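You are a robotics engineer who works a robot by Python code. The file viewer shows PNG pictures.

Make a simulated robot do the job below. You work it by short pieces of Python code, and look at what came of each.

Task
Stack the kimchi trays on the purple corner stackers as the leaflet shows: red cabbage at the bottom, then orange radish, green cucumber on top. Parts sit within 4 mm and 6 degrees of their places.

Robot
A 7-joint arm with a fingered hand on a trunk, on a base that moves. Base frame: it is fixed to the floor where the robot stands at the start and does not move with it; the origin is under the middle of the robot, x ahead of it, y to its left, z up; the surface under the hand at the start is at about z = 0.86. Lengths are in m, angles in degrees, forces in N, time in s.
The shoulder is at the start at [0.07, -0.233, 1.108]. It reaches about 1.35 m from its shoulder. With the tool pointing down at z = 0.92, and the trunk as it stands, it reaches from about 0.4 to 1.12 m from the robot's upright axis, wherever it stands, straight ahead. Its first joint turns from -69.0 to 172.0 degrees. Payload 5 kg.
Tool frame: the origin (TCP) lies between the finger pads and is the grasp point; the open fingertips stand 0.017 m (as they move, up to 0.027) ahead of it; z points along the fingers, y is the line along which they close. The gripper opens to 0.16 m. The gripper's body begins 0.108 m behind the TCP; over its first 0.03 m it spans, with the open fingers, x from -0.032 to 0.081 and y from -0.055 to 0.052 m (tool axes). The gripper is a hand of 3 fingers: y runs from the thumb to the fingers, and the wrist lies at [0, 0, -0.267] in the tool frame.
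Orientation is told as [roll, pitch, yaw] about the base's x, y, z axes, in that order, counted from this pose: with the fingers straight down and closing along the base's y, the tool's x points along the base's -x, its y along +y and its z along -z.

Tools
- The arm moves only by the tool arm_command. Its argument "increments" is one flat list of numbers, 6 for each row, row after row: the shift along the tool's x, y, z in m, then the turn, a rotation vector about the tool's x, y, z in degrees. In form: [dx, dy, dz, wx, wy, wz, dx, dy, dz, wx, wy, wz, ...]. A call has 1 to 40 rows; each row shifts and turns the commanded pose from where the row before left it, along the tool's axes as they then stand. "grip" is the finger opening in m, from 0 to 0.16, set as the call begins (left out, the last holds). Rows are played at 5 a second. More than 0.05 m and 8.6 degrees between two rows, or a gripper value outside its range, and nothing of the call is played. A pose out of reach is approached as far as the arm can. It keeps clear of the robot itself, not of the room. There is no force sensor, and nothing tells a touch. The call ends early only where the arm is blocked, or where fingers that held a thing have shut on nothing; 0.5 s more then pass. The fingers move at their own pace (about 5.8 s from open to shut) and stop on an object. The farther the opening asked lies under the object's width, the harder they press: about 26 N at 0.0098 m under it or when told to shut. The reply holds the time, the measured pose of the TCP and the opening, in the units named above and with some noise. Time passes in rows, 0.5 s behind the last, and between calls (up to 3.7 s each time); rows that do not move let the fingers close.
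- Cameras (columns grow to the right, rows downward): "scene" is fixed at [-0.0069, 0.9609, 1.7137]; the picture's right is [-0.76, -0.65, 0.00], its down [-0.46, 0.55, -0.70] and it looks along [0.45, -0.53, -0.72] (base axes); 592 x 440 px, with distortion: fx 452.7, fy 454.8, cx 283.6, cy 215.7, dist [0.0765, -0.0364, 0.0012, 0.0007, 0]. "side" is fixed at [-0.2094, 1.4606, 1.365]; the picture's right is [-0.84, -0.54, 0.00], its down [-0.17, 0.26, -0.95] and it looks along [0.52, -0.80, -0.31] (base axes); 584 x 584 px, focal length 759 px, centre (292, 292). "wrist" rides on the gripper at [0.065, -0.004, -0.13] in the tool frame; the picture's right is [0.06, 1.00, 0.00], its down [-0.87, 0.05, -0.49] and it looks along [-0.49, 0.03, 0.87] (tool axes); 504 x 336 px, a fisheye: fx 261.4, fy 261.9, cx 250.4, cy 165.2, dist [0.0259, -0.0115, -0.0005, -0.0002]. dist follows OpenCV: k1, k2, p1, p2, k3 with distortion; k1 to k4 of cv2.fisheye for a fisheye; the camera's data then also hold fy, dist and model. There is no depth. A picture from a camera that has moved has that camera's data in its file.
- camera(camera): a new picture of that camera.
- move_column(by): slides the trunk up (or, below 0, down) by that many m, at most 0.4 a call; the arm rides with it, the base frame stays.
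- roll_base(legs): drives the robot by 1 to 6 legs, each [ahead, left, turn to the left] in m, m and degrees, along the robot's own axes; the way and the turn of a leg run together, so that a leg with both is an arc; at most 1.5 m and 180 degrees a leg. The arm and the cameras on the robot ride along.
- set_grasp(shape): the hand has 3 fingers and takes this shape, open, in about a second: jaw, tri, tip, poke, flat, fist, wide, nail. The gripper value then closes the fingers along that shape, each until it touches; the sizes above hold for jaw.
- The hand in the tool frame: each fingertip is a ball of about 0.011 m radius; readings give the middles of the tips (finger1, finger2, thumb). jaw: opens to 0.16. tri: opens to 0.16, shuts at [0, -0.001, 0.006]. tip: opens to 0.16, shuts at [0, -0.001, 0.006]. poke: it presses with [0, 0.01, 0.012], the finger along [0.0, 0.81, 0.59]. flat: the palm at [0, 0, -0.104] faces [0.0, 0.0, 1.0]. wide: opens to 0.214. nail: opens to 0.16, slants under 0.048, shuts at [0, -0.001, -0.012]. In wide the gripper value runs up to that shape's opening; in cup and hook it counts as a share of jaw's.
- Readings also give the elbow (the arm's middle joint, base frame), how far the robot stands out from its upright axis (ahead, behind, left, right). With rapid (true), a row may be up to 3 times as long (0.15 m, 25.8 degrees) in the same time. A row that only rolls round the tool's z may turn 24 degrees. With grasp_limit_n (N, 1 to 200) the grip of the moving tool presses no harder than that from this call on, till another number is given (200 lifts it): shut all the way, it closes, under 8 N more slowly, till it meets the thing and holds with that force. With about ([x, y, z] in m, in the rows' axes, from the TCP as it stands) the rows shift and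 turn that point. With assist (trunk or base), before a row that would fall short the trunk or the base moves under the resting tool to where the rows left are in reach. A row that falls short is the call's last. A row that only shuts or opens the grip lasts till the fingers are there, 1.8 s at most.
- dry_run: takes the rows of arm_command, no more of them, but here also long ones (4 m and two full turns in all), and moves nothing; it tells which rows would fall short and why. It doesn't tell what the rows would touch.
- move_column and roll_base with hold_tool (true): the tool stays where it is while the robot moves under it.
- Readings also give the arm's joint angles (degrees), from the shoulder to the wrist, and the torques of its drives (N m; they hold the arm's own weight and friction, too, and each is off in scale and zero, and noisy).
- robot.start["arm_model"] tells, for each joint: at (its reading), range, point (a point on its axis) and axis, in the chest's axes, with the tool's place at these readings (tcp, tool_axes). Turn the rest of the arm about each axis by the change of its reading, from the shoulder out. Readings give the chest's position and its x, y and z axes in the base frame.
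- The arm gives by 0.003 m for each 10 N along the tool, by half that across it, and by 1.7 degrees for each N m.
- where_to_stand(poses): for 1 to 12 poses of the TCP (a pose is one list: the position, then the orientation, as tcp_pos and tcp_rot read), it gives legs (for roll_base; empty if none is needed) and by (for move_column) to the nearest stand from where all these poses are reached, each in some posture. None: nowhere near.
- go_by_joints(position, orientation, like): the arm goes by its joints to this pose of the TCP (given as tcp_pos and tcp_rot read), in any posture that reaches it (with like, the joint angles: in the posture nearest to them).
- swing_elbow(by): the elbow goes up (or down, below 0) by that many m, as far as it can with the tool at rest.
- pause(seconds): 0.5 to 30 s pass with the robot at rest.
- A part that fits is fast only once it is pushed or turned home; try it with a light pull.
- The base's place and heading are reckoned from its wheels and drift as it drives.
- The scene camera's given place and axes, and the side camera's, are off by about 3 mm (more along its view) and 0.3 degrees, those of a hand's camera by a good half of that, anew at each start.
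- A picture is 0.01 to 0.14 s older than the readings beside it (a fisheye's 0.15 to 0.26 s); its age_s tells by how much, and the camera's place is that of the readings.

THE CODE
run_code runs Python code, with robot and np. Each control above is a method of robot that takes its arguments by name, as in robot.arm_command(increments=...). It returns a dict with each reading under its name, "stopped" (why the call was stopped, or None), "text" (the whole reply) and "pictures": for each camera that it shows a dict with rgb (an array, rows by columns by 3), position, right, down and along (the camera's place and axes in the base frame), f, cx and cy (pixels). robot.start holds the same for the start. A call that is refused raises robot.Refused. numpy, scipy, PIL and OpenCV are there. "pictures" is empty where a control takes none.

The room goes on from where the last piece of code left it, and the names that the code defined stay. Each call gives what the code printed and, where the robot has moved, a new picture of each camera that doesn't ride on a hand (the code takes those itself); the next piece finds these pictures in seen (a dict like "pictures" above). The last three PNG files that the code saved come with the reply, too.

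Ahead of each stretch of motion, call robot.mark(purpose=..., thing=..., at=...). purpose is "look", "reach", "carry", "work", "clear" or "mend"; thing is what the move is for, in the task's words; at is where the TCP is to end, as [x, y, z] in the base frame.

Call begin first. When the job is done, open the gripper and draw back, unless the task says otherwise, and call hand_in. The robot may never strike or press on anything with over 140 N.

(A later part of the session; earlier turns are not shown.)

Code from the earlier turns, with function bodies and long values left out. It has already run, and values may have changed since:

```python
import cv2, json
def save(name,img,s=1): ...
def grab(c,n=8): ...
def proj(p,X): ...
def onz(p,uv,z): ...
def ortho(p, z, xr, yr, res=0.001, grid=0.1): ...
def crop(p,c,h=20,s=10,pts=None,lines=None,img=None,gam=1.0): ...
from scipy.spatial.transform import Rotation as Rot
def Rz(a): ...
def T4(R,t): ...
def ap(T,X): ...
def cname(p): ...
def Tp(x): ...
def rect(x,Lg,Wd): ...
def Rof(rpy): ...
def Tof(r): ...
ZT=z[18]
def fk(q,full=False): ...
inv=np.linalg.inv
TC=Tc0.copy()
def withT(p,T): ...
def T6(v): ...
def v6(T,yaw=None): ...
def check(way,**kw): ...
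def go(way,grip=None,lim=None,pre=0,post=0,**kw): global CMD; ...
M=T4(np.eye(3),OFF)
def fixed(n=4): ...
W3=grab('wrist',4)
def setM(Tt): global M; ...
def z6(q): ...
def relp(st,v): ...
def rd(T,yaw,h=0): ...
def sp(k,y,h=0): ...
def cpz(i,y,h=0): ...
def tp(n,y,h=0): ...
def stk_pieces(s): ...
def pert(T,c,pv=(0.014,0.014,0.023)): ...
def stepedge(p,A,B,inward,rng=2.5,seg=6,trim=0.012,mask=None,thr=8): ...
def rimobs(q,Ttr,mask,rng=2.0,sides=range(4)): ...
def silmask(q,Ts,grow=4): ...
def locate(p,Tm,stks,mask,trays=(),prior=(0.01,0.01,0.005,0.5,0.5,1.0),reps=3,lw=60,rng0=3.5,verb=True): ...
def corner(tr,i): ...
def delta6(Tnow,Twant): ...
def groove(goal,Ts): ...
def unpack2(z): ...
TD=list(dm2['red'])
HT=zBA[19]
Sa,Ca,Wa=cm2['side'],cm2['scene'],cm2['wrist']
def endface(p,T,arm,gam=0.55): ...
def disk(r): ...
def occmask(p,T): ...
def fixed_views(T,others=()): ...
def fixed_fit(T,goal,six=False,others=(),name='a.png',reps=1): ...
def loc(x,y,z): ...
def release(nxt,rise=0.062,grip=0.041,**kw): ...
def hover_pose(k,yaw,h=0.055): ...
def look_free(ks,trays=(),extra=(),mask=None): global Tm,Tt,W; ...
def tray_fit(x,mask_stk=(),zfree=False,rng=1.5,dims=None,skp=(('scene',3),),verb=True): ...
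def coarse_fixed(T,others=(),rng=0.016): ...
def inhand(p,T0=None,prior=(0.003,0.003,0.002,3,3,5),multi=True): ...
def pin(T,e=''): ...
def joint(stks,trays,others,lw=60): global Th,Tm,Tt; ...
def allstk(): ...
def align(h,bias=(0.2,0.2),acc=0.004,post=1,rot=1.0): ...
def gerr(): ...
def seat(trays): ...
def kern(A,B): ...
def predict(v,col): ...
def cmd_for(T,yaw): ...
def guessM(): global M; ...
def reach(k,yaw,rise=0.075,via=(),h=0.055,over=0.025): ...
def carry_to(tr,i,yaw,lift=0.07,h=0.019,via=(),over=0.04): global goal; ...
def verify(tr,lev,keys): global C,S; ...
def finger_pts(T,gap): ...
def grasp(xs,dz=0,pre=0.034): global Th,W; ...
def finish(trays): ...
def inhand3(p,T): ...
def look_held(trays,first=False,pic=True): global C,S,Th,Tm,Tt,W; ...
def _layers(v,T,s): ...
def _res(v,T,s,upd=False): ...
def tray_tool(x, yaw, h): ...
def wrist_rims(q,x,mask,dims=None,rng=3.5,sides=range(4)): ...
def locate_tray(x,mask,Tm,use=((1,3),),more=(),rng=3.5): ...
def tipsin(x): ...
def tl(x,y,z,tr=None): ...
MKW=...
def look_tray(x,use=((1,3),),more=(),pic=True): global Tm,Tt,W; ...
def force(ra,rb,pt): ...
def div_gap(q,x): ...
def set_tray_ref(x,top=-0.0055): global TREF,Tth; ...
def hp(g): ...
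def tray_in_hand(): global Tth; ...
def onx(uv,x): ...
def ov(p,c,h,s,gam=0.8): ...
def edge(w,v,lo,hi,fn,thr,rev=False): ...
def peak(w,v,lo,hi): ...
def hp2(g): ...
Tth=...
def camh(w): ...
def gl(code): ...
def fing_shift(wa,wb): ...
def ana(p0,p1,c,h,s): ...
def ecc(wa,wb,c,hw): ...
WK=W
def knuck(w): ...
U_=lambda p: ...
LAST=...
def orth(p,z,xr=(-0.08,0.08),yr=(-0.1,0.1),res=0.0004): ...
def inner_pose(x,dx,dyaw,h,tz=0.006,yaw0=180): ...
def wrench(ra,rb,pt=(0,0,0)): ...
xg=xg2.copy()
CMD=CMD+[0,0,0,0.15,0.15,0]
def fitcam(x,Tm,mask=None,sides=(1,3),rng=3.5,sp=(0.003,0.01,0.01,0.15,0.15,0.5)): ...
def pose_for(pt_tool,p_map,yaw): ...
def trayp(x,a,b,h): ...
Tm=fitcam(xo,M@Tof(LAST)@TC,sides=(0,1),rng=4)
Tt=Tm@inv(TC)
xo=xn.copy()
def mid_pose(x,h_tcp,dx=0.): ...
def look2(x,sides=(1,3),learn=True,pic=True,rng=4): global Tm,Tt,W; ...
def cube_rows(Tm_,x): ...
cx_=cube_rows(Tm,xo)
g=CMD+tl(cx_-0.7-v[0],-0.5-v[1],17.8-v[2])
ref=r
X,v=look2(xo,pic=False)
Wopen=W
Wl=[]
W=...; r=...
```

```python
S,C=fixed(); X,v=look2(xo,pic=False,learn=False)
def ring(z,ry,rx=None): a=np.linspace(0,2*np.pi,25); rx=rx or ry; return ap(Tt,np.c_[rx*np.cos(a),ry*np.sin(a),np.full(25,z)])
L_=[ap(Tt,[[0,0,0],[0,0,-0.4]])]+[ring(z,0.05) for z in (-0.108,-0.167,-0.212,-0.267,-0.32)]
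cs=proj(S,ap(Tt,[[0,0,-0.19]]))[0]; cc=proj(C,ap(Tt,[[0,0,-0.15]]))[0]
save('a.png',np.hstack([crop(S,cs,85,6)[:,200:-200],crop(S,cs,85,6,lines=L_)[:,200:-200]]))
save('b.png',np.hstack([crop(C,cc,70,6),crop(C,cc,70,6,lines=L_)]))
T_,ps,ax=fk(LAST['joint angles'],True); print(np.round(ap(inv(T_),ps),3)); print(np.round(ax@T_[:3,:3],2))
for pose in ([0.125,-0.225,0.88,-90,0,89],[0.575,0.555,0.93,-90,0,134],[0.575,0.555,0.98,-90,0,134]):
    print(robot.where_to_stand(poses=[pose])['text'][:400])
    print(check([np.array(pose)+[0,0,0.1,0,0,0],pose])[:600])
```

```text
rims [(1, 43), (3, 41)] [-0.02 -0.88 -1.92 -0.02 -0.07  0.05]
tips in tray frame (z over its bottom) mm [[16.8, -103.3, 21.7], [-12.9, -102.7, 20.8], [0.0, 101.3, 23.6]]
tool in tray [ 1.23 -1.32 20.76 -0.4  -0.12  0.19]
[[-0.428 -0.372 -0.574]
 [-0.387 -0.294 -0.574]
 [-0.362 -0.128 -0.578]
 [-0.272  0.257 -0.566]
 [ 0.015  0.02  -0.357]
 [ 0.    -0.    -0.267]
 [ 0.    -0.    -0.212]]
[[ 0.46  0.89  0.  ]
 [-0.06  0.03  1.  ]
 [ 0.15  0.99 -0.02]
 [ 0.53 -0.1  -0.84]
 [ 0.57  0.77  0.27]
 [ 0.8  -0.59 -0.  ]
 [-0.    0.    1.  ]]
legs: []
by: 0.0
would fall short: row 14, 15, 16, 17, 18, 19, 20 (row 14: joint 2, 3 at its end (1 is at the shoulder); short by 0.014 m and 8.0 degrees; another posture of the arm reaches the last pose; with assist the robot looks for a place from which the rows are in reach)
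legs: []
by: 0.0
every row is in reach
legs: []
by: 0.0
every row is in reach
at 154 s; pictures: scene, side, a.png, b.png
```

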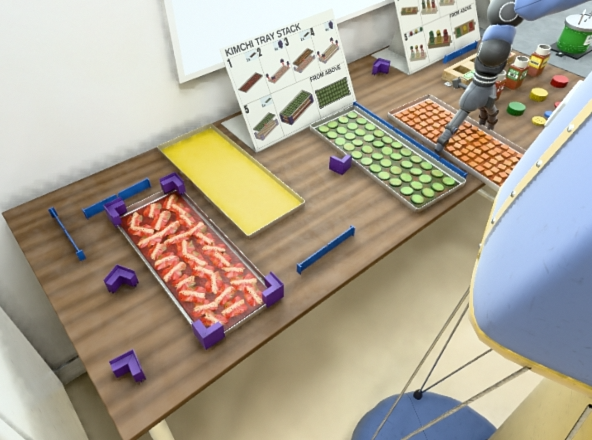

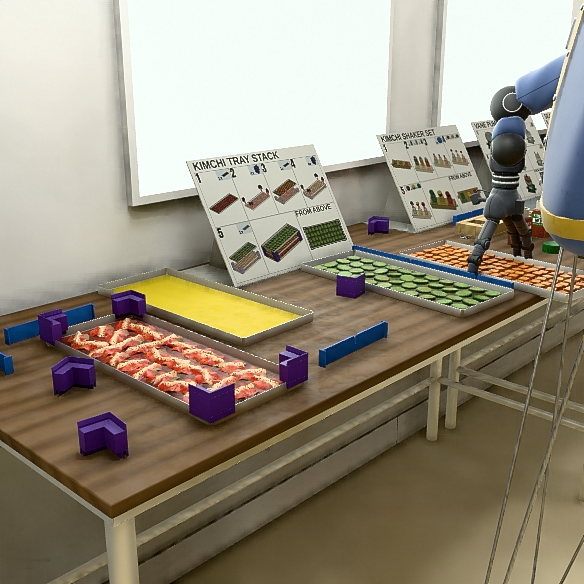

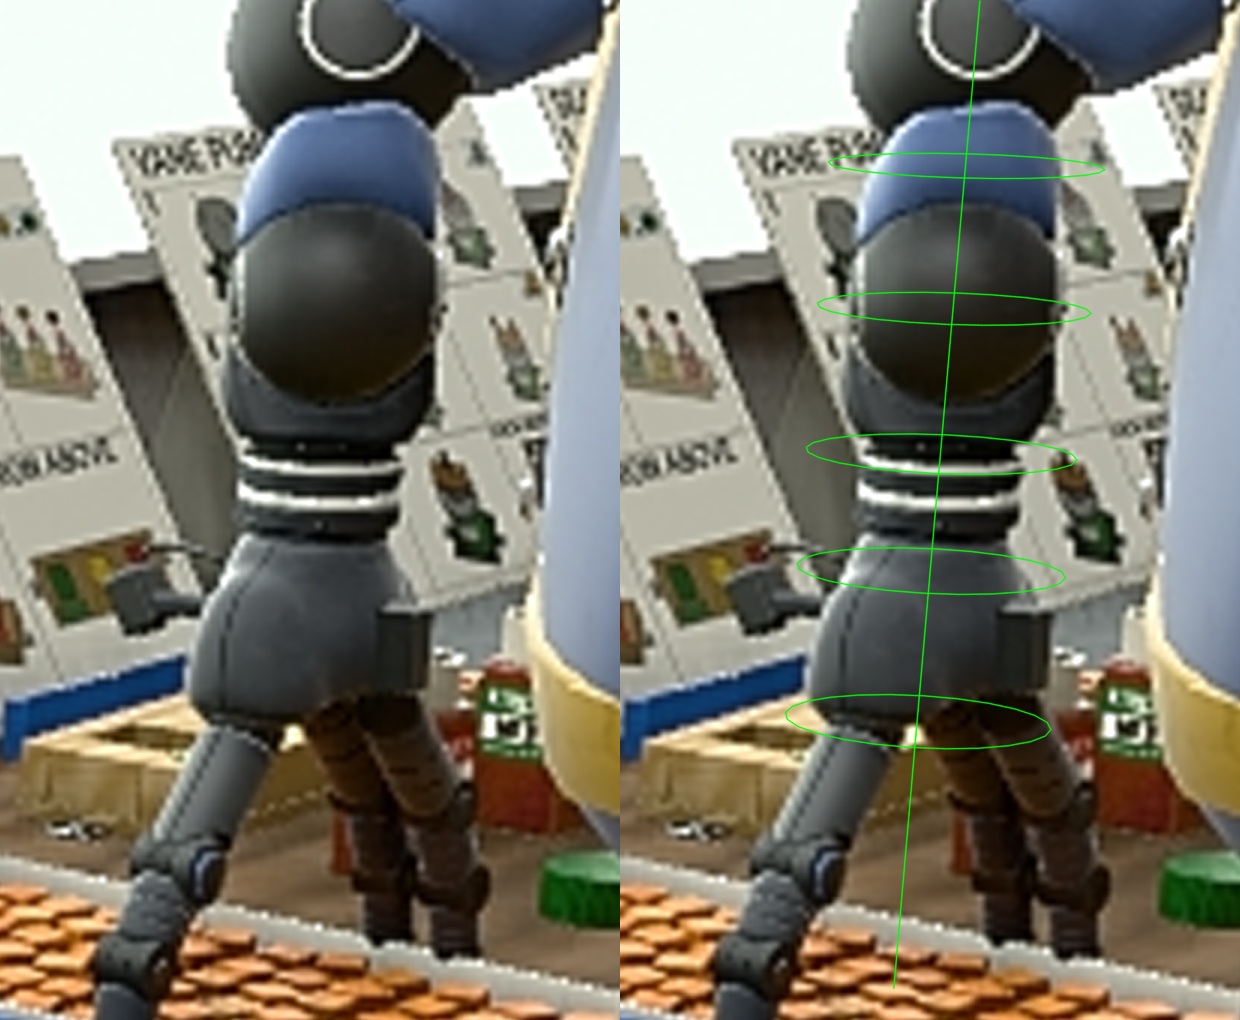

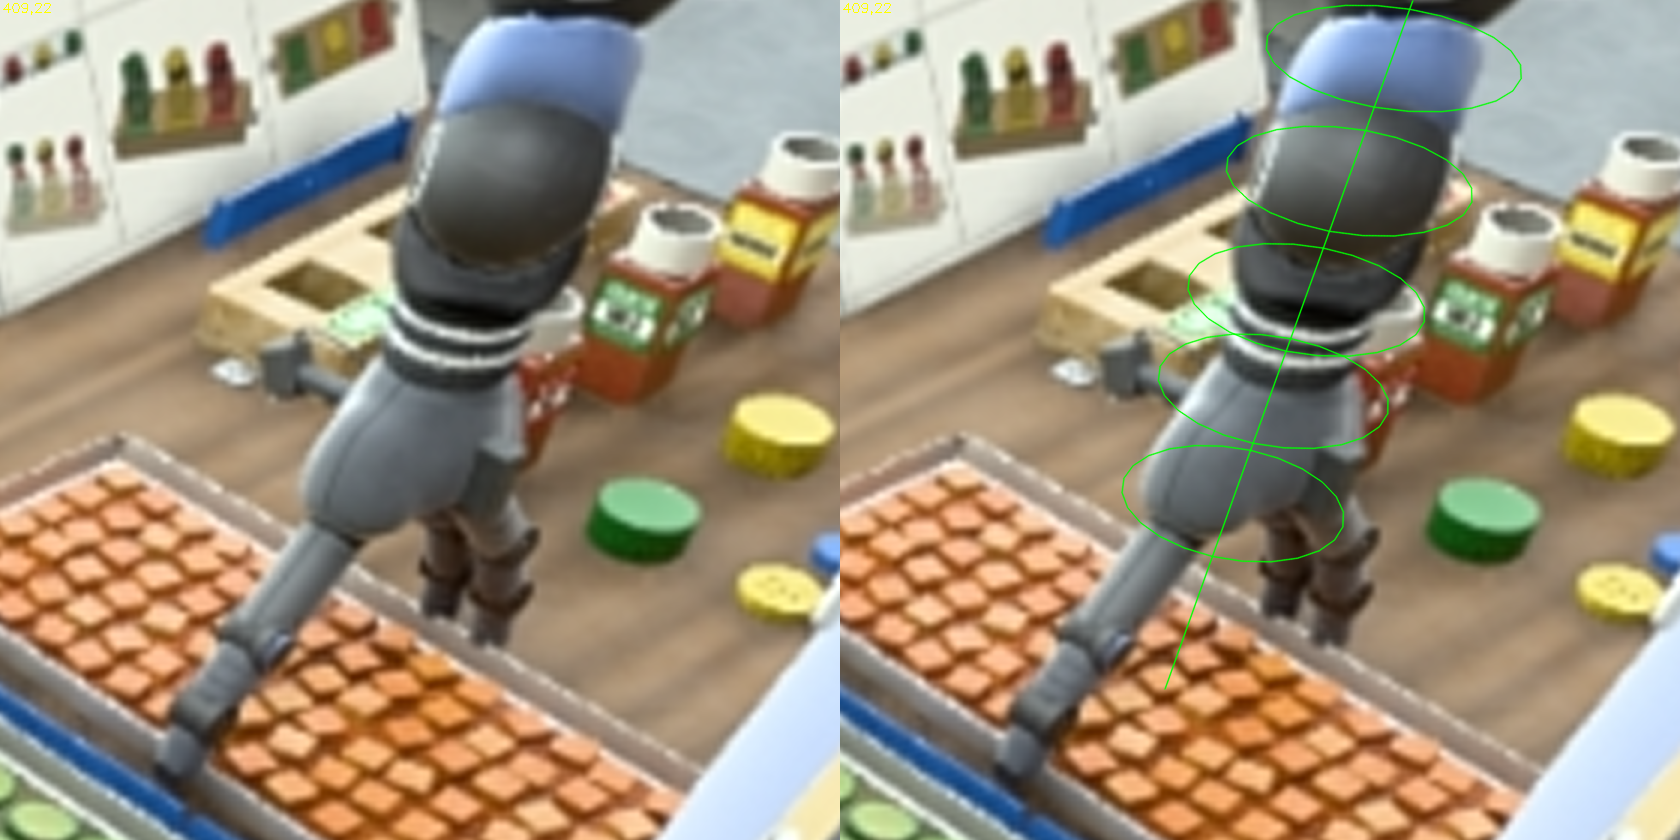

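```python
QR=np.array(robot.start['arm_model']['range'])
def chestT(r=None,dz=0.):
    r=r or LAST; return T4(np.array(r['chest axes']).T,np.array(r['chest position'])+[0,0,dz])
def ikstep(q,Tg,Tc_,n=30,cen=0.0):
    q=np.array(q,float); Tg=inv(Tc_)@Tg
    for i in range(n):
        T,ps,ax=fk(q,True); e=np.r_[Tg[:3,3]-T[:3,3],0.3*Rot.from_matrix(Tg[:3,:3]@T[:3,:3].T).as_rotvec()]
        J=np.r_[np.cross(ax,T[:3,3]-ps).T,0.3*ax.T]; Ji=J.T@np.linalg.inv(J@J.T+1e-6*np.eye(6)); dq=np.degrees(Ji@e)
        if cen:
            gq=np.exp(-(q-QR[:,0])/15)-np.exp(-(QR[:,1]-q)/15); dq+=(np.eye(7)-Ji@J)@gq*cen
        dq*=min(1,10/max(np.abs(dq).max(),1e-9)); q=q+dq
        if np.linalg.norm(e)<1e-6 and not cen: break
    return q,np.linalg.norm(e)
def manifold(Tg,Tc_,n=120,seed=0):
    rs=np.random.RandomState(seed); out=[]
    for i in range(n):
        q_,e=ikstep(QR[:,0]+rs.rand(7)*(QR[:,1]-QR[:,0]),Tg,Tc_,60); q_=(q_+180)%360-180
        m=min((q_-QR[:,0]).min(),(QR[:,1]-q_).min())
        if e<1e-4 and m>0: ps=ap(Tc_,fk(q_,True)[1]); out.append((m,q_,ps[3],ps[4]-ps[5]))
    return sorted(out,key=lambda o:o[1][0])
print(robot.dry_run(increments=[0,0,-0.01,0,0,0]).keys())
for nm,pose in (('pick',[0.125,-0.225,0.89,-90,0,89]),('place',[0.575,0.555,0.93,-90,0,134])):
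  for dz in (0,):
    print(nm,dz)
    for m_,q_,el,j5 in manifold(T6(pose),chestT(dz=dz),70)[::2]: print('  m %.0f'%m_,np.round(q_).astype(int),'elbow',np.round(el,2),'J5-J6',np.round(j5,3))
```

```text
dict_keys(['stopped', 'text', 'every row is in reach', 'fingertips at the last pose, as now bent (base frame)', 'pictures'])
pick 0
  m 0 [ -66   -2   39  109   -7   45 -151] elbow [-0.48  0.02  1.2 ] J5-J6 [-0.066  0.034  0.058]
  m 2 [ -42  -16   74  106  -58   37 -170] elbow [-0.37  0.18  1.05] J5-J6 [-0.075  0.011  0.056]
place 0
  m 7 [  -1   23  -40  109   11   -6 -165] elbow [ 0.07 -0.04  0.93] J5-J6 [-0.065 -0.067 -0.01 ]
  m 10 [   2   26  -45  109   16   -7 -162] elbow [ 0.1  -0.06  0.94] J5-J6 [-0.065 -0.067 -0.011]
  m 13 [   6   29  -53  109   22   -8 -159] elbow [ 0.14 -0.08  0.96] J5-J6 [-0.064 -0.068 -0.012]
  m 17 [  13   33  -62  108   30   -9 -155] elbow [ 0.19 -0.1   0.98] J5-J6 [-0.062 -0.069 -0.014]
  m 19 [  16   34  -68  108   34  -10 -153] elbow [ 0.22 -0.11  1.  ] J5-J6 [-0.061 -0.07  -0.015]
  m 26 [  33   37  -92  107   50  -15 -146] elbow [ 0.33 -0.1   1.06] J5-J6 [-0.056 -0.073 -0.021]
  m 20 [  49   34 -114  106   64  -22 -139] elbow [ 0.42 -0.06  1.13] J5-J6 [-0.047 -0.077 -0.027]
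  m 1 [  64   24 -140  104   83  -32 -133] elbow [0.5  0.04 1.21] J5-J6 [-0.032 -0.082 -0.034]
at 154 s; pictures: scene, side
```

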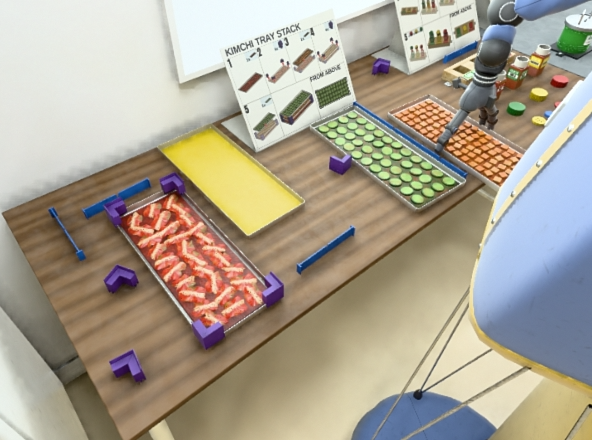

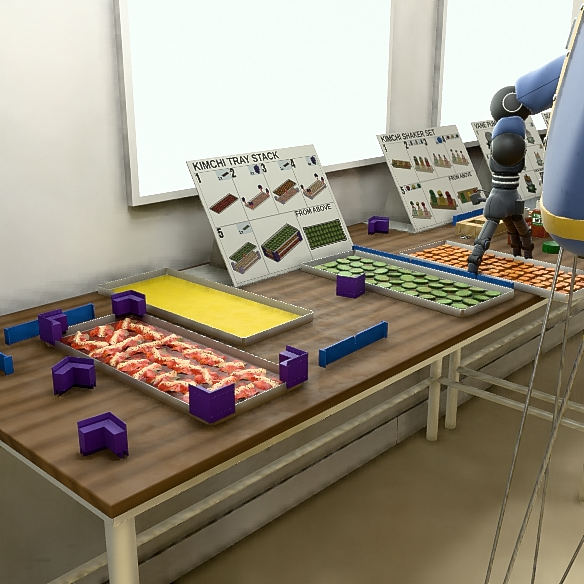

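```python
B0=np.array(LAST['robot x, y, heading']); CH0=chestT()
def chest_at(b,dz=0.):
    Tb=lambda b:T4(Rz(b[2]),[b[0],b[1],0]); T=Tb(b)@inv(Tb(B0))@CH0; T[2,3]+=dz; return T
def summ(pose,b,dz,n=40):
    o=manifold(T6(pose),chest_at(b,dz),n); o=[x for x in o if x[0]>5]
    if not o: return 'none'
    f=lambda x:'m%.0f q%s el%.2f j5%+.0f'%(x[0],np.round(x[1]).astype(int).tolist(),x[2][2],x[3][2]*1e3)
    return f(min(o,key=lambda x:x[2][2]))+' | '+f(max(o,key=lambda x:x[0]))+' | '+f(max(o,key=lambda x:x[2][2]))
import time; t0=time.time()
for b_,dz in ((B0,0.08),([-0.25,0.1,13],0.),([-0.25,0.1,13],0.08),([-0.35,0.2,13],0.05),([-0.2,-0.05,30],0.05),([-0.5,0.0,13],0.0),([-0.5,0.0,-10],0.0)):
    print(b_,dz)
    print('  pick ',summ([0.125,-0.225,0.89,-90,0,89],b_,dz))
    print('  place',summ([0.575,0.555,0.93,-90,0,139],b_,dz))
print(time.time()-t0)
```

```text
[-0.1068  0.3578 13.1   ] 0.08
  pick  m6 q[-60, -1, 39, 99, -12, 49, -157] el1.23 j5+65 | m6 q[-60, -1, 39, 99, -12, 49, -157] el1.23 j5+65 | m6 q[-60, -1, 39, 99, -12, 49, -157] el1.23 j5+65
  place m13 q[3, 26, -47, 99, 12, 3, -159] el1.03 j5+5 | m32 q[30, 35, -91, 97, 45, -5, -140] el1.13 j5-6 | m8 q[58, 25, -137, 94, 76, -23, -125] el1.24 j5-21
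[-0.25, 0.1, 13] 0.0
  pick  m11 q[-55, 35, -26, 122, 61, 18, -156] el1.16 j5+27 | m11 q[-55, 35, -26, 122, 61, 18, -156] el1.16 j5+27 | m10 q[-56, 33, -23, 122, 58, 19, -157] el1.16 j5+28
  place m7 q[21, 2, -43, 77, 5, -3, -165] el0.95 j5-5 | m34 q[58, 11, -112, 74, 46, -24, -115] el1.16 j5-16 | m12 q[70, 4, -135, 72, 54, -37, -98] el1.24 j5-8
[-0.25, 0.1, 13] 0.08
  pick  m7 q[-56, 4, 5, 113, 17, 30, -165] el1.20 j5+46 | m17 q[-49, 32, -28, 111, 62, 21, -151] el1.20 j5+30 | m10 q[-56, 9, 0, 113, 25, 29, -162] el1.20 j5+44
  place m6 q[20, 0, -43, 68, 5, 6, -166] el1.02 j5+9 | m31 q[36, 8, -79, 65, 31, -2, -136] el1.09 j5-3 | m12 q[62, 2, -135, 61, 55, -32, -96] el1.26 j5-6
[-0.35, 0.2, 13] 0.05
  pick  m7 q[-46, -2, 27, 113, -7, 22, -165] el1.10 j5+34 | m18 q[-46, 46, -26, 110, 66, 10, -141] el1.20 j5+13 | m18 q[-46, 46, -26, 110, 66, 10, -141] el1.20 j5+13
  place m9 q[24, 5, -35, 68, -4, 6, -163] el1.01 j5+10 | m40 q[43, 17, -81, 66, 28, 0, -127] el1.11 j5-0 | m17 q[65, 11, -130, 62, 51, -22, -94] el1.25 j5-3
[-0.2, -0.05, 30] 0.05
  pick  m11 q[-55, 13, -30, 114, 69, 29, -160] el1.17 j5+43 | m11 q[-55, 13, -30, 114, 69, 29, -160] el1.17 j5+43 | m8 q[-58, 9, -25, 114, 62, 31, -162] el1.18 j5+46
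  place m12 q[23, 4, -47, 70, 23, -2, -160] el1.00 j5-3 | m35 q[38, 12, -79, 67, 42, -15, -136] el1.08 j5-17 | m7 q[68, 4, -140, 64, 56, -51, -91] el1.28 j5-2
[-0.5, 0.0, 13] 0.0
  pick  m10 q[-23, 36, -36, 116, 59, -4, -162] el1.02 j5-7 | m10 q[-23, 36, -36, 116, 59, -4, -162] el1.02 j5-7 | m6 q[-8, 46, -59, 115, 78, -11, -158] el1.05 j5-16
  place none
[-0.5, 0.0, -10] 0.0
  pick  m8 q[-3, 33, -54, 111, 48, -7, -164] el0.97 j5-11 | m14 q[14, 39, -80, 109, 66, -14, -158] el1.01 j5-21 | m14 q[14, 39, -80, 109, 66, -14, -158] el1.01 j5-21
  place none
2.9170949459075928
at 154 s; pictures: none, as the robot has not moved
```

```python
def bestm(pose,Tc_,seeds):
    bm=(-99,None)
    for s_ in seeds:
        q_,e=ikstep(s_,T6(pose),Tc_,40,cen=8.0); q_,e=ikstep(q_,T6(pose),Tc_,10)
        m=min((q_-QR[:,0]).min(),(QR[:,1]-q_).min()) if e<1e-4 else -99
        if m>bm[0]: bm=(m,q_)
    return bm
PV={'S1':[0.68,0.735,0.89,0,0,243],'S3':[0.48,0.835,0.89,0,0,207],'S8':[0.75,-0.455,0.89,0,0,-128],'FL':[0.83,0.63,0.95,0,0,-56],'FR':[0.81,0.45,0.95,0,0,214]}
sp=[[-46,46,-26,110,66,10,-141],[-50,0,40,100,-12,45,-155]]; sl=[[43,17,-81,66,28,0,-127]]
res=[]
for bx in (-0.107,-0.16,-0.21,-0.26,-0.35):
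  for by in (0.15,0.25,0.358,0.45):
    if bx>0.21+0.187*by-0.36: continue
    for bh in (-30,-15,0,13,28):
        Tc_=chest_at([bx,by,bh],0.06)
        a=bestm([0.125,-0.225,0.89,-86,0,89],Tc_,sp); b=bestm([0.575,0.555,0.93,-86,0,134],Tc_,sl)
        c={}
        for k_,p_ in PV.items():
            q_,e=ikstep([88,50,-110,60,-60,0,0],T6(p_),chest_at([bx,by,bh],0),40,cen=8.0); c[k_]=int(min((q_-QR[:,0])[:6].min(),(QR[:,1]-q_)[:6].min())) if e<2e-3 else -9
        res.append((bx,by,bh,a[0],b[0],c,a[1]))
for r_ in sorted(res,key=lambda r_:-min(r_[3],r_[4],min(r_[5].values())))[:14]: print(r_[:3],int(r_[3]),int(r_[4]),r_[5],np.round(r_[6]))
print()
for r_ in sorted(res,key=lambda r_:-min(r_[3],r_[4]))[:10]: print(r_[:3],int(r_[3]),int(r_[4]),r_[5],np.round(r_[6]))
```

```text
(-0.21, 0.358, 28) 5 35 {'S1': 0, 'S3': 22, 'S8': 8, 'FL': 16, 'FR': 18} [ -60.   -9.   46.  102.   -8.   40. -151.]
(-0.16, 0.25, 28) -1 28 {'S1': 1, 'S3': 12, 'S8': 18, 'FL': 8, 'FR': 20} [ -67.  -12.   31.  109.    4.   41. -153.]
(-0.16, 0.358, 28) 3 30 {'S1': -2, 'S3': 22, 'S8': 21, 'FL': 13, 'FR': 21} [ -62.  -12.   46.  101.   -9.   44. -152.]
(-0.16, 0.45, 28) 6 33 {'S1': -2, 'S3': 23, 'S8': 4, 'FL': 14, 'FR': 21} [ -60.   -7.   54.   93.  -15.   48. -150.]
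(-0.107, 0.25, 28) -3 23 {'S1': -3, 'S3': 12, 'S8': 21, 'FL': 11, 'FR': 22} [ -70.  -15.   31.  107.    3.   47. -154.]
(-0.107, 0.45, 28) 3 28 {'S1': -4, 'S3': 23, 'S8': 19, 'FL': 15, 'FR': 21} [ -62.   -9.   54.   91.  -16.   52. -151.]
(-0.107, 0.358, 28) 1 25 {'S1': -5, 'S3': 22, 'S8': 22, 'FL': 14, 'FR': 22} [ -65.  -14.   47.   99.  -10.   49. -153.]
(-0.107, 0.25, -30) 27 17 {'S1': -9, 'S3': -9, 'S8': -9, 'FL': -9, 'FR': -9} [ -25.   60.  -49.  113.   42.   19. -145.]
(-0.107, 0.358, 13) 3 27 {'S1': -2, 'S3': -9, 'S8': 15, 'FL': 12, 'FR': -8} [ -62.   -2.   40.  104.  -14.   43. -156.]
(-0.107, 0.45, 13) 6 29 {'S1': -2, 'S3': -9, 'S8': 3, 'FL': 14, 'FR': -7} [ -60.    3.   47.   96.  -18.   46. -153.]
(-0.16, 0.15, -30) 17 5 {'S1': -9, 'S3': -9, 'S8': -9, 'FL': -9, 'FR': -9} [ -18.   53.  -57.  116.   42.   12. -155.]
(-0.16, 0.15, -15) 19 15 {'S1': -9, 'S3': -9, 'S8': 17, 'FL': -9, 'FR': -9} [ -33.   52.  -49.  116.   55.   15. -153.]
(-0.16, 0.15, 0) 17 27 {'S1': -9, 'S3': -9, 'S8': 12, 'FL': -9, 'FR': -9} [ -48.   47.  -38.  115.   64.   19. -150.]
(-0.16, 0.15, 13) 6 31 {'S1': -9, 'S3': -9, 'S8': 13, 'FL': -9, 'FR': 3} [ -59.   37.  -29.  113.   68.   23. -146.]

(-0.26, 0.45, -15) 36 38 {'S1': -9, 'S3': -18, 'S8': -9, 'FL': -9, 'FR': -9} [ -29.   63.  -29.   98.   43.   18. -124.]
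(-0.107, 0.45, -30) 42 33 {'S1': -36, 'S3': -26, 'S8': -9, 'FL': -9, 'FR': -9} [ -24.   66.  -36.   99.   37.   27. -127.]
(-0.35, 0.45, -15) 45 32 {'S1': -9, 'S3': -9, 'S8': -9, 'FL': -9, 'FR': -9} [ -19.   60.  -31.   96.   35.   15. -126.]
(-0.21, 0.358, -15) 32 33 {'S1': -9, 'S3': -23, 'S8': -9, 'FL': -9, 'FR': -9} [ -34.   62.  -34.  106.   49.   16. -132.]
(-0.16, 0.45, -30) 42 31 {'S1': -9, 'S3': -22, 'S8': -9, 'FL': -9, 'FR': -9} [ -18.   63.  -37.   99.   32.   24. -129.]
(-0.21, 0.45, -15) 31 39 {'S1': -9, 'S3': -17, 'S8': -9, 'FL': -9, 'FR': -9} [ -35.   64.  -29.   99.   48.   20. -123.]
(-0.26, 0.358, -15) 37 30 {'S1': -9, 'S3': -9, 'S8': -9, 'FL': -9, 'FR': -9} [ -29.   60.  -34.  105.   45.   14. -133.]
(-0.35, 0.25, 0) 30 30 {'S1': -9, 'S3': -9, 'S8': -9, 'FL': -9, 'FR': -9} [ -36.   52.  -30.  110.   53.    6. -140.]
(-0.21, 0.45, -30) 41 28 {'S1': -9, 'S3': -25, 'S8': -9, 'FL': -9, 'FR': -9} [ -12.   60.  -39.   98.   28.   21. -131.]
(-0.16, 0.358, -15) 27 34 {'S1': -9, 'S3': -21, 'S8': -9, 'FL': -9, 'FR': -9} [ -39.   63.  -34.  106.   54.   19. -131.]
at 154 s; pictures: none, as the robot has not moved
```

```python
q=withT(W,Tm)
save('a.png',ortho(q,ZT,(0.05,0.45),(-0.55,0.0),0.0005))
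for z_ in (0,0.4,0.75,0.85): print(z_,np.round(onz(C,[(500,418),(540,367),(591,360),(490,439)],z_),2).tolist())
save('b.png',cv2.resize(C['rgb'][280:,400:],None,fx=4,fy=4,interpolation=cv2.INTER_CUBIC))
save('c.png',np.vstack([np.hstack([robot.start['pictures']['scene']['rgb'],Ca['rgb']]),np.hstack([cv2.resize(Wa['rgb'],(592,395)),cv2.resize(W3['rgb'],(592,395))])]))
```

```text
0 [[-0.19, -0.03, 0.0], [-0.23, -0.31, 0.0], [-0.36, -0.47, 0.0], [-0.19, 0.07, 0.0]]
0.4 [[-0.14, 0.2, 0.4], [-0.17, -0.02, 0.4], [-0.28, -0.14, 0.4], [-0.15, 0.27, 0.4]]
0.75 [[-0.11, 0.4, 0.75], [-0.13, 0.24, 0.75], [-0.21, 0.15, 0.75], [-0.11, 0.46, 0.75]]
0.85 [[-0.1, 0.46, 0.85], [-0.12, 0.32, 0.85], [-0.19, 0.24, 0.85], [-0.1, 0.51, 0.85]]
at 154 s; pictures: a.png, b.png, c.png
```

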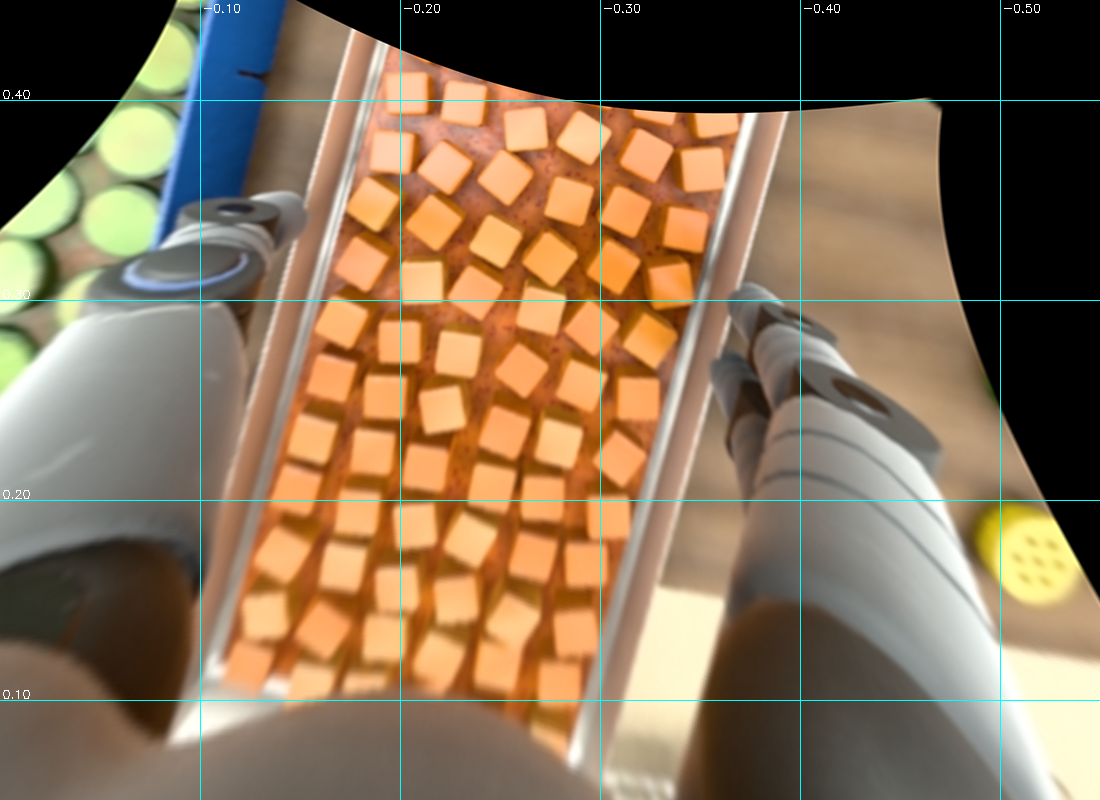

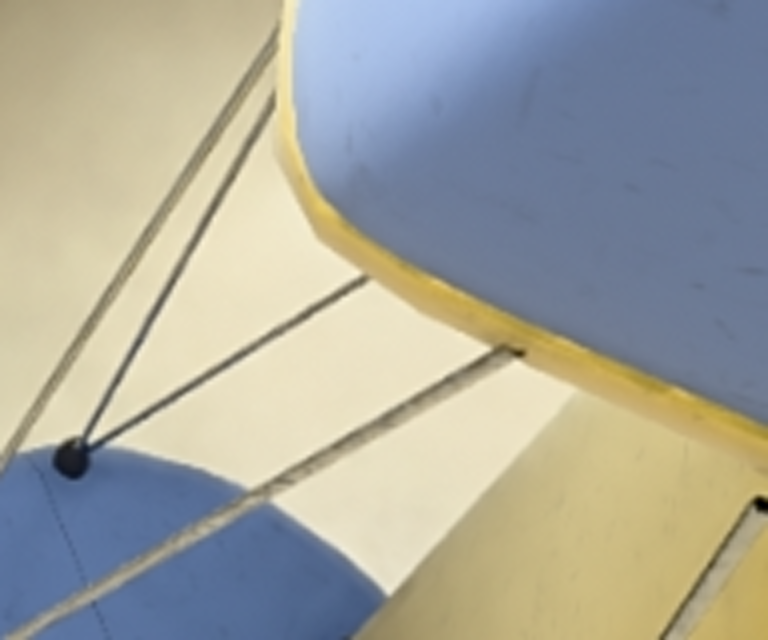

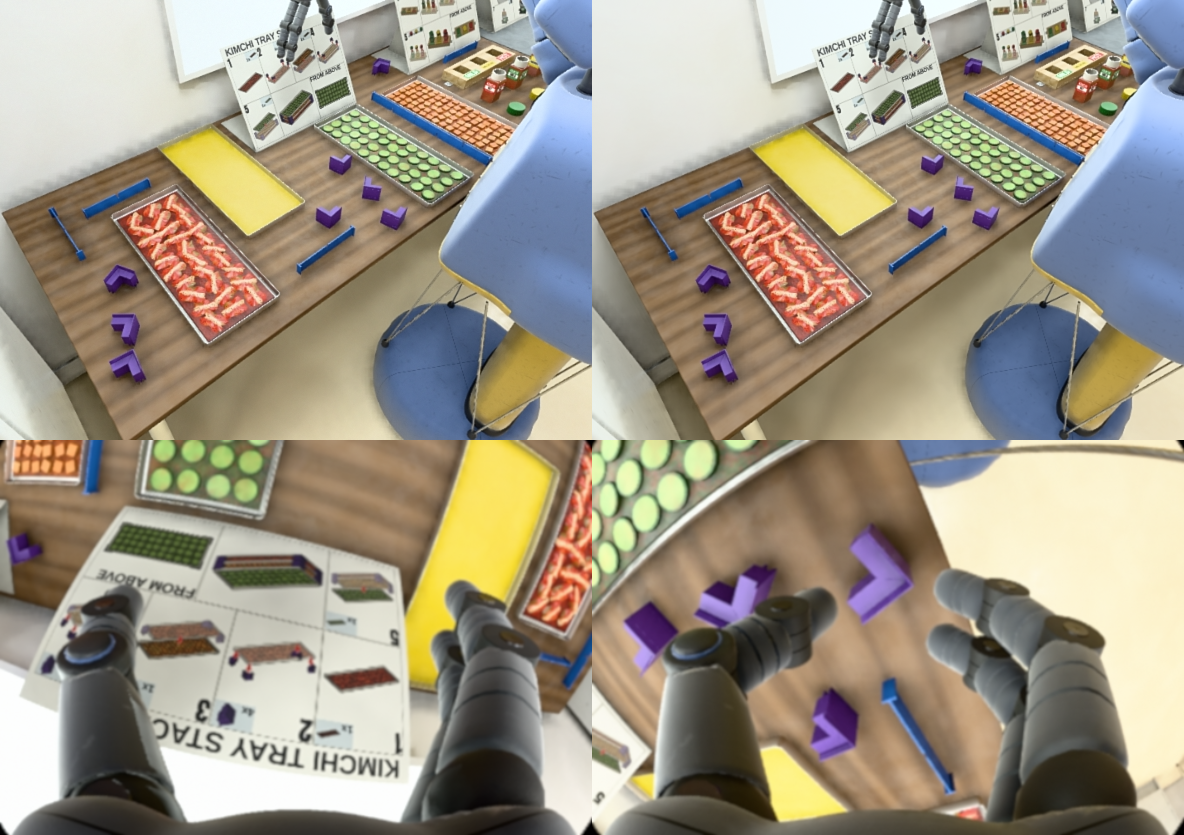

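```python
DV2=onz(C,[(325+180/6-0.5,30+436/6-0.5),(325+845/6-0.5,30+865/6-0.5)],ZT+0.031); print('divider',DV2)
print('yellow thing / far legs on the floor',np.round(onz(withT(W,Tm),[(135,280),(20,290),(480,280)],0),2))
def table_edge(q,guess=(0.2155,0.18),ys=(-0.56,-0.02),rng=6):
    A=np.array([guess[0]+guess[1]*ys[0],ys[0],ZT]); B=np.array([guess[0]+guess[1]*ys[1],ys[1],ZT])
    mk=MKW.copy().astype(np.uint8); l=rect(xo,TD[0]+0.012,TD[1]+0.012); Q=np.concatenate([np.linspace(l[i],l[i+1],60) for i in range(4)])
    Xg,Yg=np.meshgrid(np.arange(504),np.arange(336)); Pp=ap(inv(Tp(xo)),onz(q,np.c_[Xg.ravel(),Yg.ravel()],xo[2])); mk=MKW&~((np.abs(Pp[:,1])<0.102)&(np.abs(Pp[:,0])<0.237)).reshape(Xg.shape)
    uv=stepedge(q,A,B,np.array([-1,0.18,0]),rng=rng,seg=4,mask=mk,thr=18); return onz(q,uv,ZT) if len(uv) else np.zeros((0,3))
E_=table_edge(withT(W,Tm)); print(np.round(np.c_[E_[:,1],E_[:,0]-0.183*E_[:,1]],4).tolist())
EA=-10.4; EN=np.array([np.cos(np.radians(EA)),np.sin(np.radians(EA))]); EV=np.array([-EN[1],EN[0]]); E0=np.median(E_[:,:2]@EN); print(E0)
def uv_(p): return np.array([np.array(p)[:2]@EN-E0,np.array(p)[:2]@EV])
def from_uv(u,v,th): p=EN*(u+E0)+EV*v; return np.array([p[0],p[1],ZT+HT,EA+th])
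OBST={'div':(DV2[1],0.008),'button':((0.178,-0.514),0.026),'cap':((0.262,-0.518),0.027),'bottle':((0.355,-0.545),0.034),'grn':(rect(xg,*TD)[2],0.0)}
print('now',uv_(xo),xo[3]-EA,{k_:np.round(uv_(o_[0]),3) for k_,o_ in OBST.items()})
def clear(x):
    o={}
    for k_,(p_,r_) in OBST.items():
        a=np.abs(ap(inv(Tp(x)),[[p_[0],p_[1],0]])[0,:2])-[0.2314,0.0964]; o[k_]=round((np.linalg.norm(np.maximum(a,0))+min(a.max(),0)-r_)*1e3)
    return o
for u,v_,th in ((0.09,-0.20,-12),(0.05,-0.2,-26),(0.03,-0.19,-45),(0.013,-0.18,-45),(0.013,-0.175,-50),(0.013,-0.175,-55)): print(u,v_,th,clear(from_uv(u,v_,th)))
```

```text
divider [[ 0.6688 -0.1931  0.8797]
 [ 0.234  -0.0921  0.8797]]
yellow thing / far legs on the floor [[-0.92  0.83  0.  ]
 [-1.26  2.77  0.  ]
 [-1.95 -2.18  0.  ]]
[[-0.542, 0.219], [-0.533, 0.2192], [-0.3524, 0.2173], [-0.3478, 0.2175], [-0.3434, 0.2174], [-0.339, 0.2172]]
0.21406270160577018
now [ 0.1451 -0.1961] -4.890777872175033 {'div': array([ 0.033, -0.048]), 'button': array([ 0.054, -0.473]), 'cap': array([ 0.137, -0.462]), 'bottle': array([ 0.233, -0.472]), 'grn': array([ 0.021, -0.042])}
0.09 -0.2 -12 {'div': 32, 'button': 153, 'cap': 123, 'bottle': 106, 'grn': 44}
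0.05 -0.2 -26 {'div': 24, 'button': 122, 'cap': 74, 'bottle': 52, 'grn': 33}
0.03 -0.19 -45 {'div': -2, 'button': 61, 'cap': 15, 'bottle': 78, 'grn': 2}
0.013 -0.18 -45 {'div': 3, 'button': 56, 'cap': 31, 'bottle': 97, 'grn': 7}
0.013 -0.175 -50 {'div': -8, 'button': 42, 'cap': 41, 'bottle': 104, 'grn': -5}
0.013 -0.175 -55 {'div': -16, 'button': 29, 'cap': 48, 'bottle': 104, 'grn': -13}
at 154 s; pictures: none, as the robot has not moved
```

```python
PATH=[(0.09,-0.2,-12),(0.052,-0.205,-26),(0.027,-0.205,-43.5),(0.013,-0.202,-49)]
for p_ in PATH: print(p_,clear(from_uv(*p_)))
robot.mark(purpose='reach',thing='orange radish tray',at=(CMD[:3]-[0,0,0.011]).tolist())
ref=go([CMD+tl(0,0.5,-11.5)],grip=0.197,pre=1,post=1,acc=0.005)
r=go([CMD+[0,0,1e-5,0,0,0]],grip=0.160,lim=200,post=4)
X,v=look2(xo,pic=False,learn=False); set_tray_ref(xo)
def cmd_tray(x):   # command that brings the held tray to x (level), from the present state
    Tn=Tp(x)@inv(Tth); a=v6(Tn,CMD[5]); b=v6(Tt,CMD[5]); d=(a-predict(a,0))-(b-predict(b,0)); d[2:5]=0; return CMD+d
way=[cmd_tray(from_uv(*p_))+[0,0,0.004,0,0,0] for p_ in PATH]
robot.mark(purpose='work',thing='orange radish tray',at=way[-1][:3].tolist())
r=go(way[:3],vmax=0.018,wmax=4,acc=0.004,post=2,blend=0.03)
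W=grab('wrist',4); tray_in_hand(); guessM(); Tt=M@Tof(LAST); Tm=Tt@TC
a=v6(Tt@Tth@T4(Rof([0,0,0]),[0,0,0]),-50.); print(a); xo=np.array([a[0],a[1],ZT+HT,a[5]])
X,v=look2(xo,learn=False)
E_=table_edge(withT(W,Tm),rng=9); print('edge u',np.round([uv_(e)*1e3 for e in E_],1).tolist(),'tray',uv_(xo),xo[3]-EA)
```

```text
(0.09, -0.2, -12) {'div': 32, 'button': 153, 'cap': 123, 'bottle': 106, 'grn': 44}
(0.052, -0.205, -26) {'div': 28, 'button': 118, 'cap': 70, 'bottle': 46, 'grn': 37}
(0.027, -0.205, -43.5) {'div': 13, 'button': 54, 'cap': 2, 'bottle': 68, 'grn': 18}
(0.013, -0.202, -49) {'div': 11, 'button': 25, 'cap': 19, 'bottle': 83, 'grn': 15}
5 rows t 155.9 stop None tcp [  0.3143  -0.244    0.8717   0.2     -0.1    165.3   ] err mm/deg [-0.91  0.44  1.72  0.2  -0.1   0.44] gap 0.1968
  q [85.3, 108.2, -119.9, 121.6, -59.4, -16.3, -143.5] tq [0.41, 3.73, 14.41, 3.99, -0.01, 0.05, -0.35] elbow [-0.0094, -0.4149, 1.4538] trunk [-0.85, 0.09]
  tips [[0.0151, 0.1094, -0.0062], [-0.0148, 0.1084, -0.0049], [0.0004, -0.1104, -0.0077]]
5 rows t 157.4 stop None tcp [  0.3135  -0.2442   0.8737   0.2     -0.1    165.3   ] err mm/deg [-1.71  0.24  3.71  0.2  -0.1   0.44] gap 0.1883
  q [85.3, 108.2, -119.8, 121.6, -59.5, -16.2, -143.6] tq [0.18, 3.34, 13.36, 3.83, -0.12, 0.18, -0.17] elbow [-0.0094, -0.4149, 1.4538] trunk [-0.85, 0.09]
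  tips [[0.0154, 0.1039, -0.0017], [-0.0153, 0.1032, -0.0018], [-0.0009, -0.105, -0.003]]
rims [(1, 41), (3, 28)] [ 0.01  0.26 -2.02 -0.01 -0.04  0.12]
tips in tray frame (z over its bottom) mm [[17.5, -104.3, 15.3], [-13.2, -103.7, 15.4], [0.3, 104.5, 15.8]]
tool in tray [ 1.69 -0.47 13.21  0.2  -0.06  0.25]
250 points
17 rows t 160.9 stop None tcp [  0.1968  -0.2366   0.8782   0.1      0.     127.    ] err mm/deg [-2.52 -1.65  4.21  0.1   0.    0.74] gap 0.1849
  q [85.0, 120.7, -123.4, 129.7, -57.8, -21.3, -111.9] tq [-9.84, 4.18, 13.65, 6.41, -0.18, -0.07, 0.15] elbow [-0.1338, -0.3962, 1.4621] trunk [-0.85, 0.09]
  tips [[0.0144, 0.1021, -0.0015], [-0.015, 0.1017, -0.0013], [0.0002, -0.1044, -0.0027]]
tray slip in hand mm/deg [ 0.17  0.5  -5.87 -0.11  0.07  0.29] med px 0.15
[  0.2008  -0.2472   0.8687  -0.0056   0.0133 -53.5019]
rims [(1, 42), (3, 39)] [ 0.06  0.48 -0.55 -0.03 -0.02 -0.15]
tips in tray frame (z over its bottom) mm [[15.2, -102.9, 20.8], [-14.2, -102.4, 20.6], [1.7, 103.7, 21.6]]
tool in tray [ 1.14 -0.74 19.11  0.1   0.03 -0.18]
edge u [[-6.7, -425.0], [-6.6, -419.7], [-6.5, -414.7], [-6.4, -409.7], [-6.4, -404.9], [-6.3, -400.2], [-6.2, -395.7], [-6.3, -391.4], [-6.2, -387.0], [-6.0, -382.8], [-6.0, -378.7], [-5.9, -374.7], [-5.9, -370.8], [-5.9, -367.0], [-5.8, -363.3], [-5.7, -359.6], [-5.7, -356.0], [-5.7, -352.5], [-5.5, -349.0], [-5.4, -345.6]] tray [ 0.0281 -0.2069] -43.101927716149014
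at 161 s; pictures: scene, side, c.png
```

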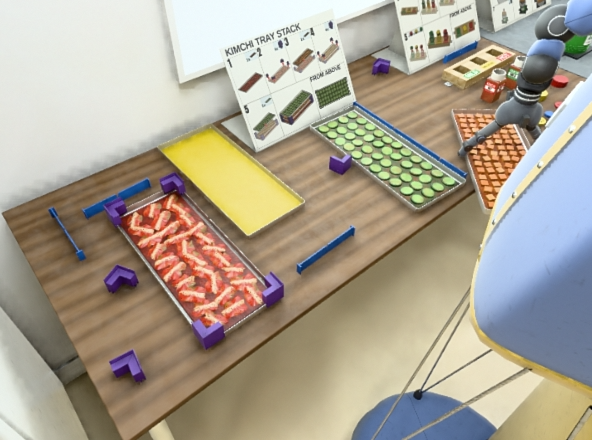

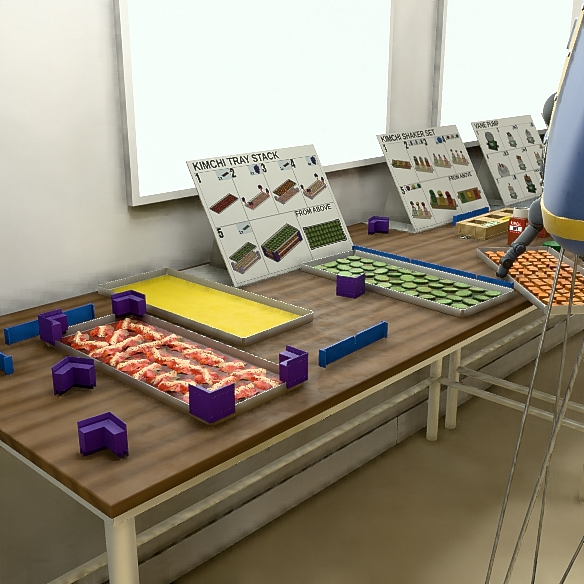

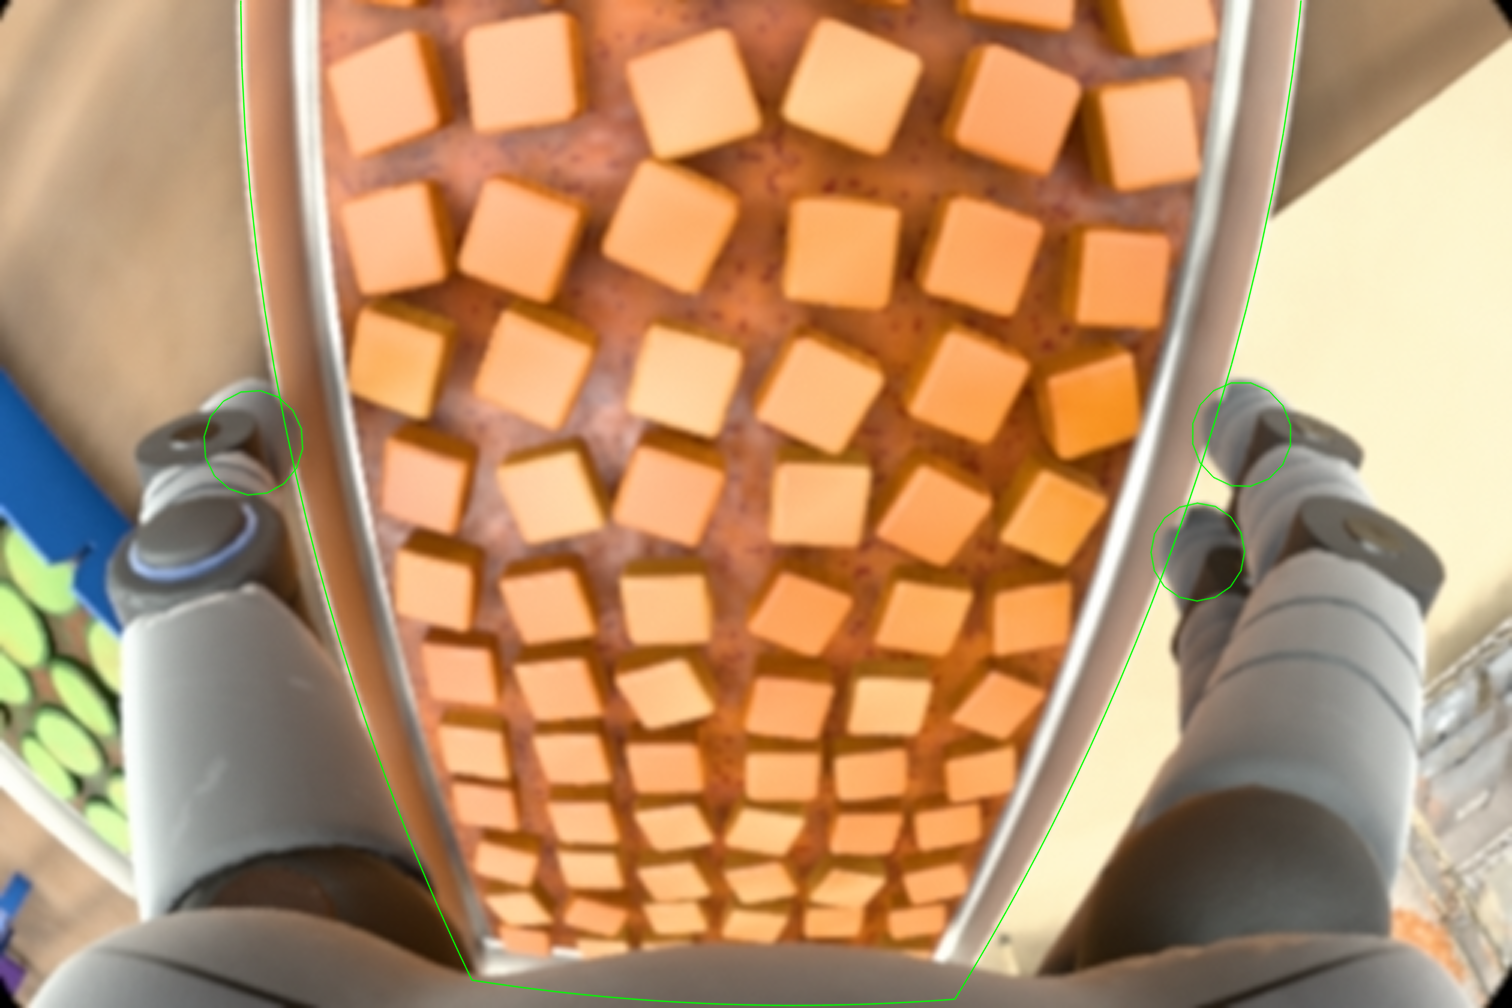

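```python
S,C=fixed(8); print(cube_rows(Tm,xo))
xf=tray_fit(xo,allstk(),skp=(('side',2),('scene',2),('scene',1),('side',1)),rng=2.5); print(xf,uv_(xf))
EL=lambda u,z=0:np.array([np.r_[EN*(u+E0)+EV*v_,ZT+z] for v_ in (-0.6,0.9)])
save('a.png',np.hstack([crop(C,(482,165),60,7),crop(C,(482,165),60,7,lines=[rect(xf,*TD),EL(0)])]))
save('b.png',np.vstack([crop(S,(525,285),60,9)[250:-250],crop(S,(525,285),60,9,lines=[rect(xf,*TD),EL(0)])[250:-250]]))
for p in (S,C):
    A_,B_=[np.r_[EN*E0+EV*v_,ZT] for v_ in (-0.06,0.8)]
    uv=stepedge(p,A_,B_,np.r_[EN,0],rng=2.5,seg=8,thr=5); e_=np.array([uv_(e) for e in onz(p,uv,ZT)]); print(cname(p),np.round(e_[::2]*1e3,1).tolist())
```

```text
pitch 0.027099999999999982 middle gap at 1.277194383849699
1.277194383849699
tray change mm/deg [-1.05 -2.72  0.    0.43] [('si', 0, 8, -0.19), ('si', 3, 13, 0.09), ('sc', 0, 7, -0.0), ('sc', 3, 14, -0.08)]
[  0.1997  -0.25     0.8682 -53.0713] [ 0.0275 -0.2098]
side [[-4.8, -25.3], [-5.4, 37.1], [-4.9, 94.9], [-4.8, 150.2], [-4.4, 202.4], [-4.3, 252.5], [-4.2, 300.2], [-3.8, 345.4], [-3.4, 388.6], [-3.6, 430.4], [-3.0, 469.7], [-2.9, 507.8], [-2.6, 544.1], [-2.3, 579.0], [-2.3, 612.7], [-2.7, 645.4], [-2.2, 676.2], [-2.1, 706.2], [-2.3, 735.2], [-1.8, 762.8]]
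scene [[-3.5, -31.5], [-3.7, 25.7], [-3.4, 80.7], [-3.3, 133.9], [-3.0, 185.2], [-2.9, 234.9], [-2.6, 282.8], [-2.3, 329.1], [-2.3, 373.9], [-2.0, 417.2], [-1.7, 459.0], [-1.7, 499.5], [-1.4, 538.6], [-1.4, 576.5], [-1.4, 613.1], [-1.4, 648.4], [-1.1, 682.6], [-0.9, 715.7], [-0.9, 747.6], [-0.6, 778.6]]
at 161 s; pictures: a.png, b.png
```

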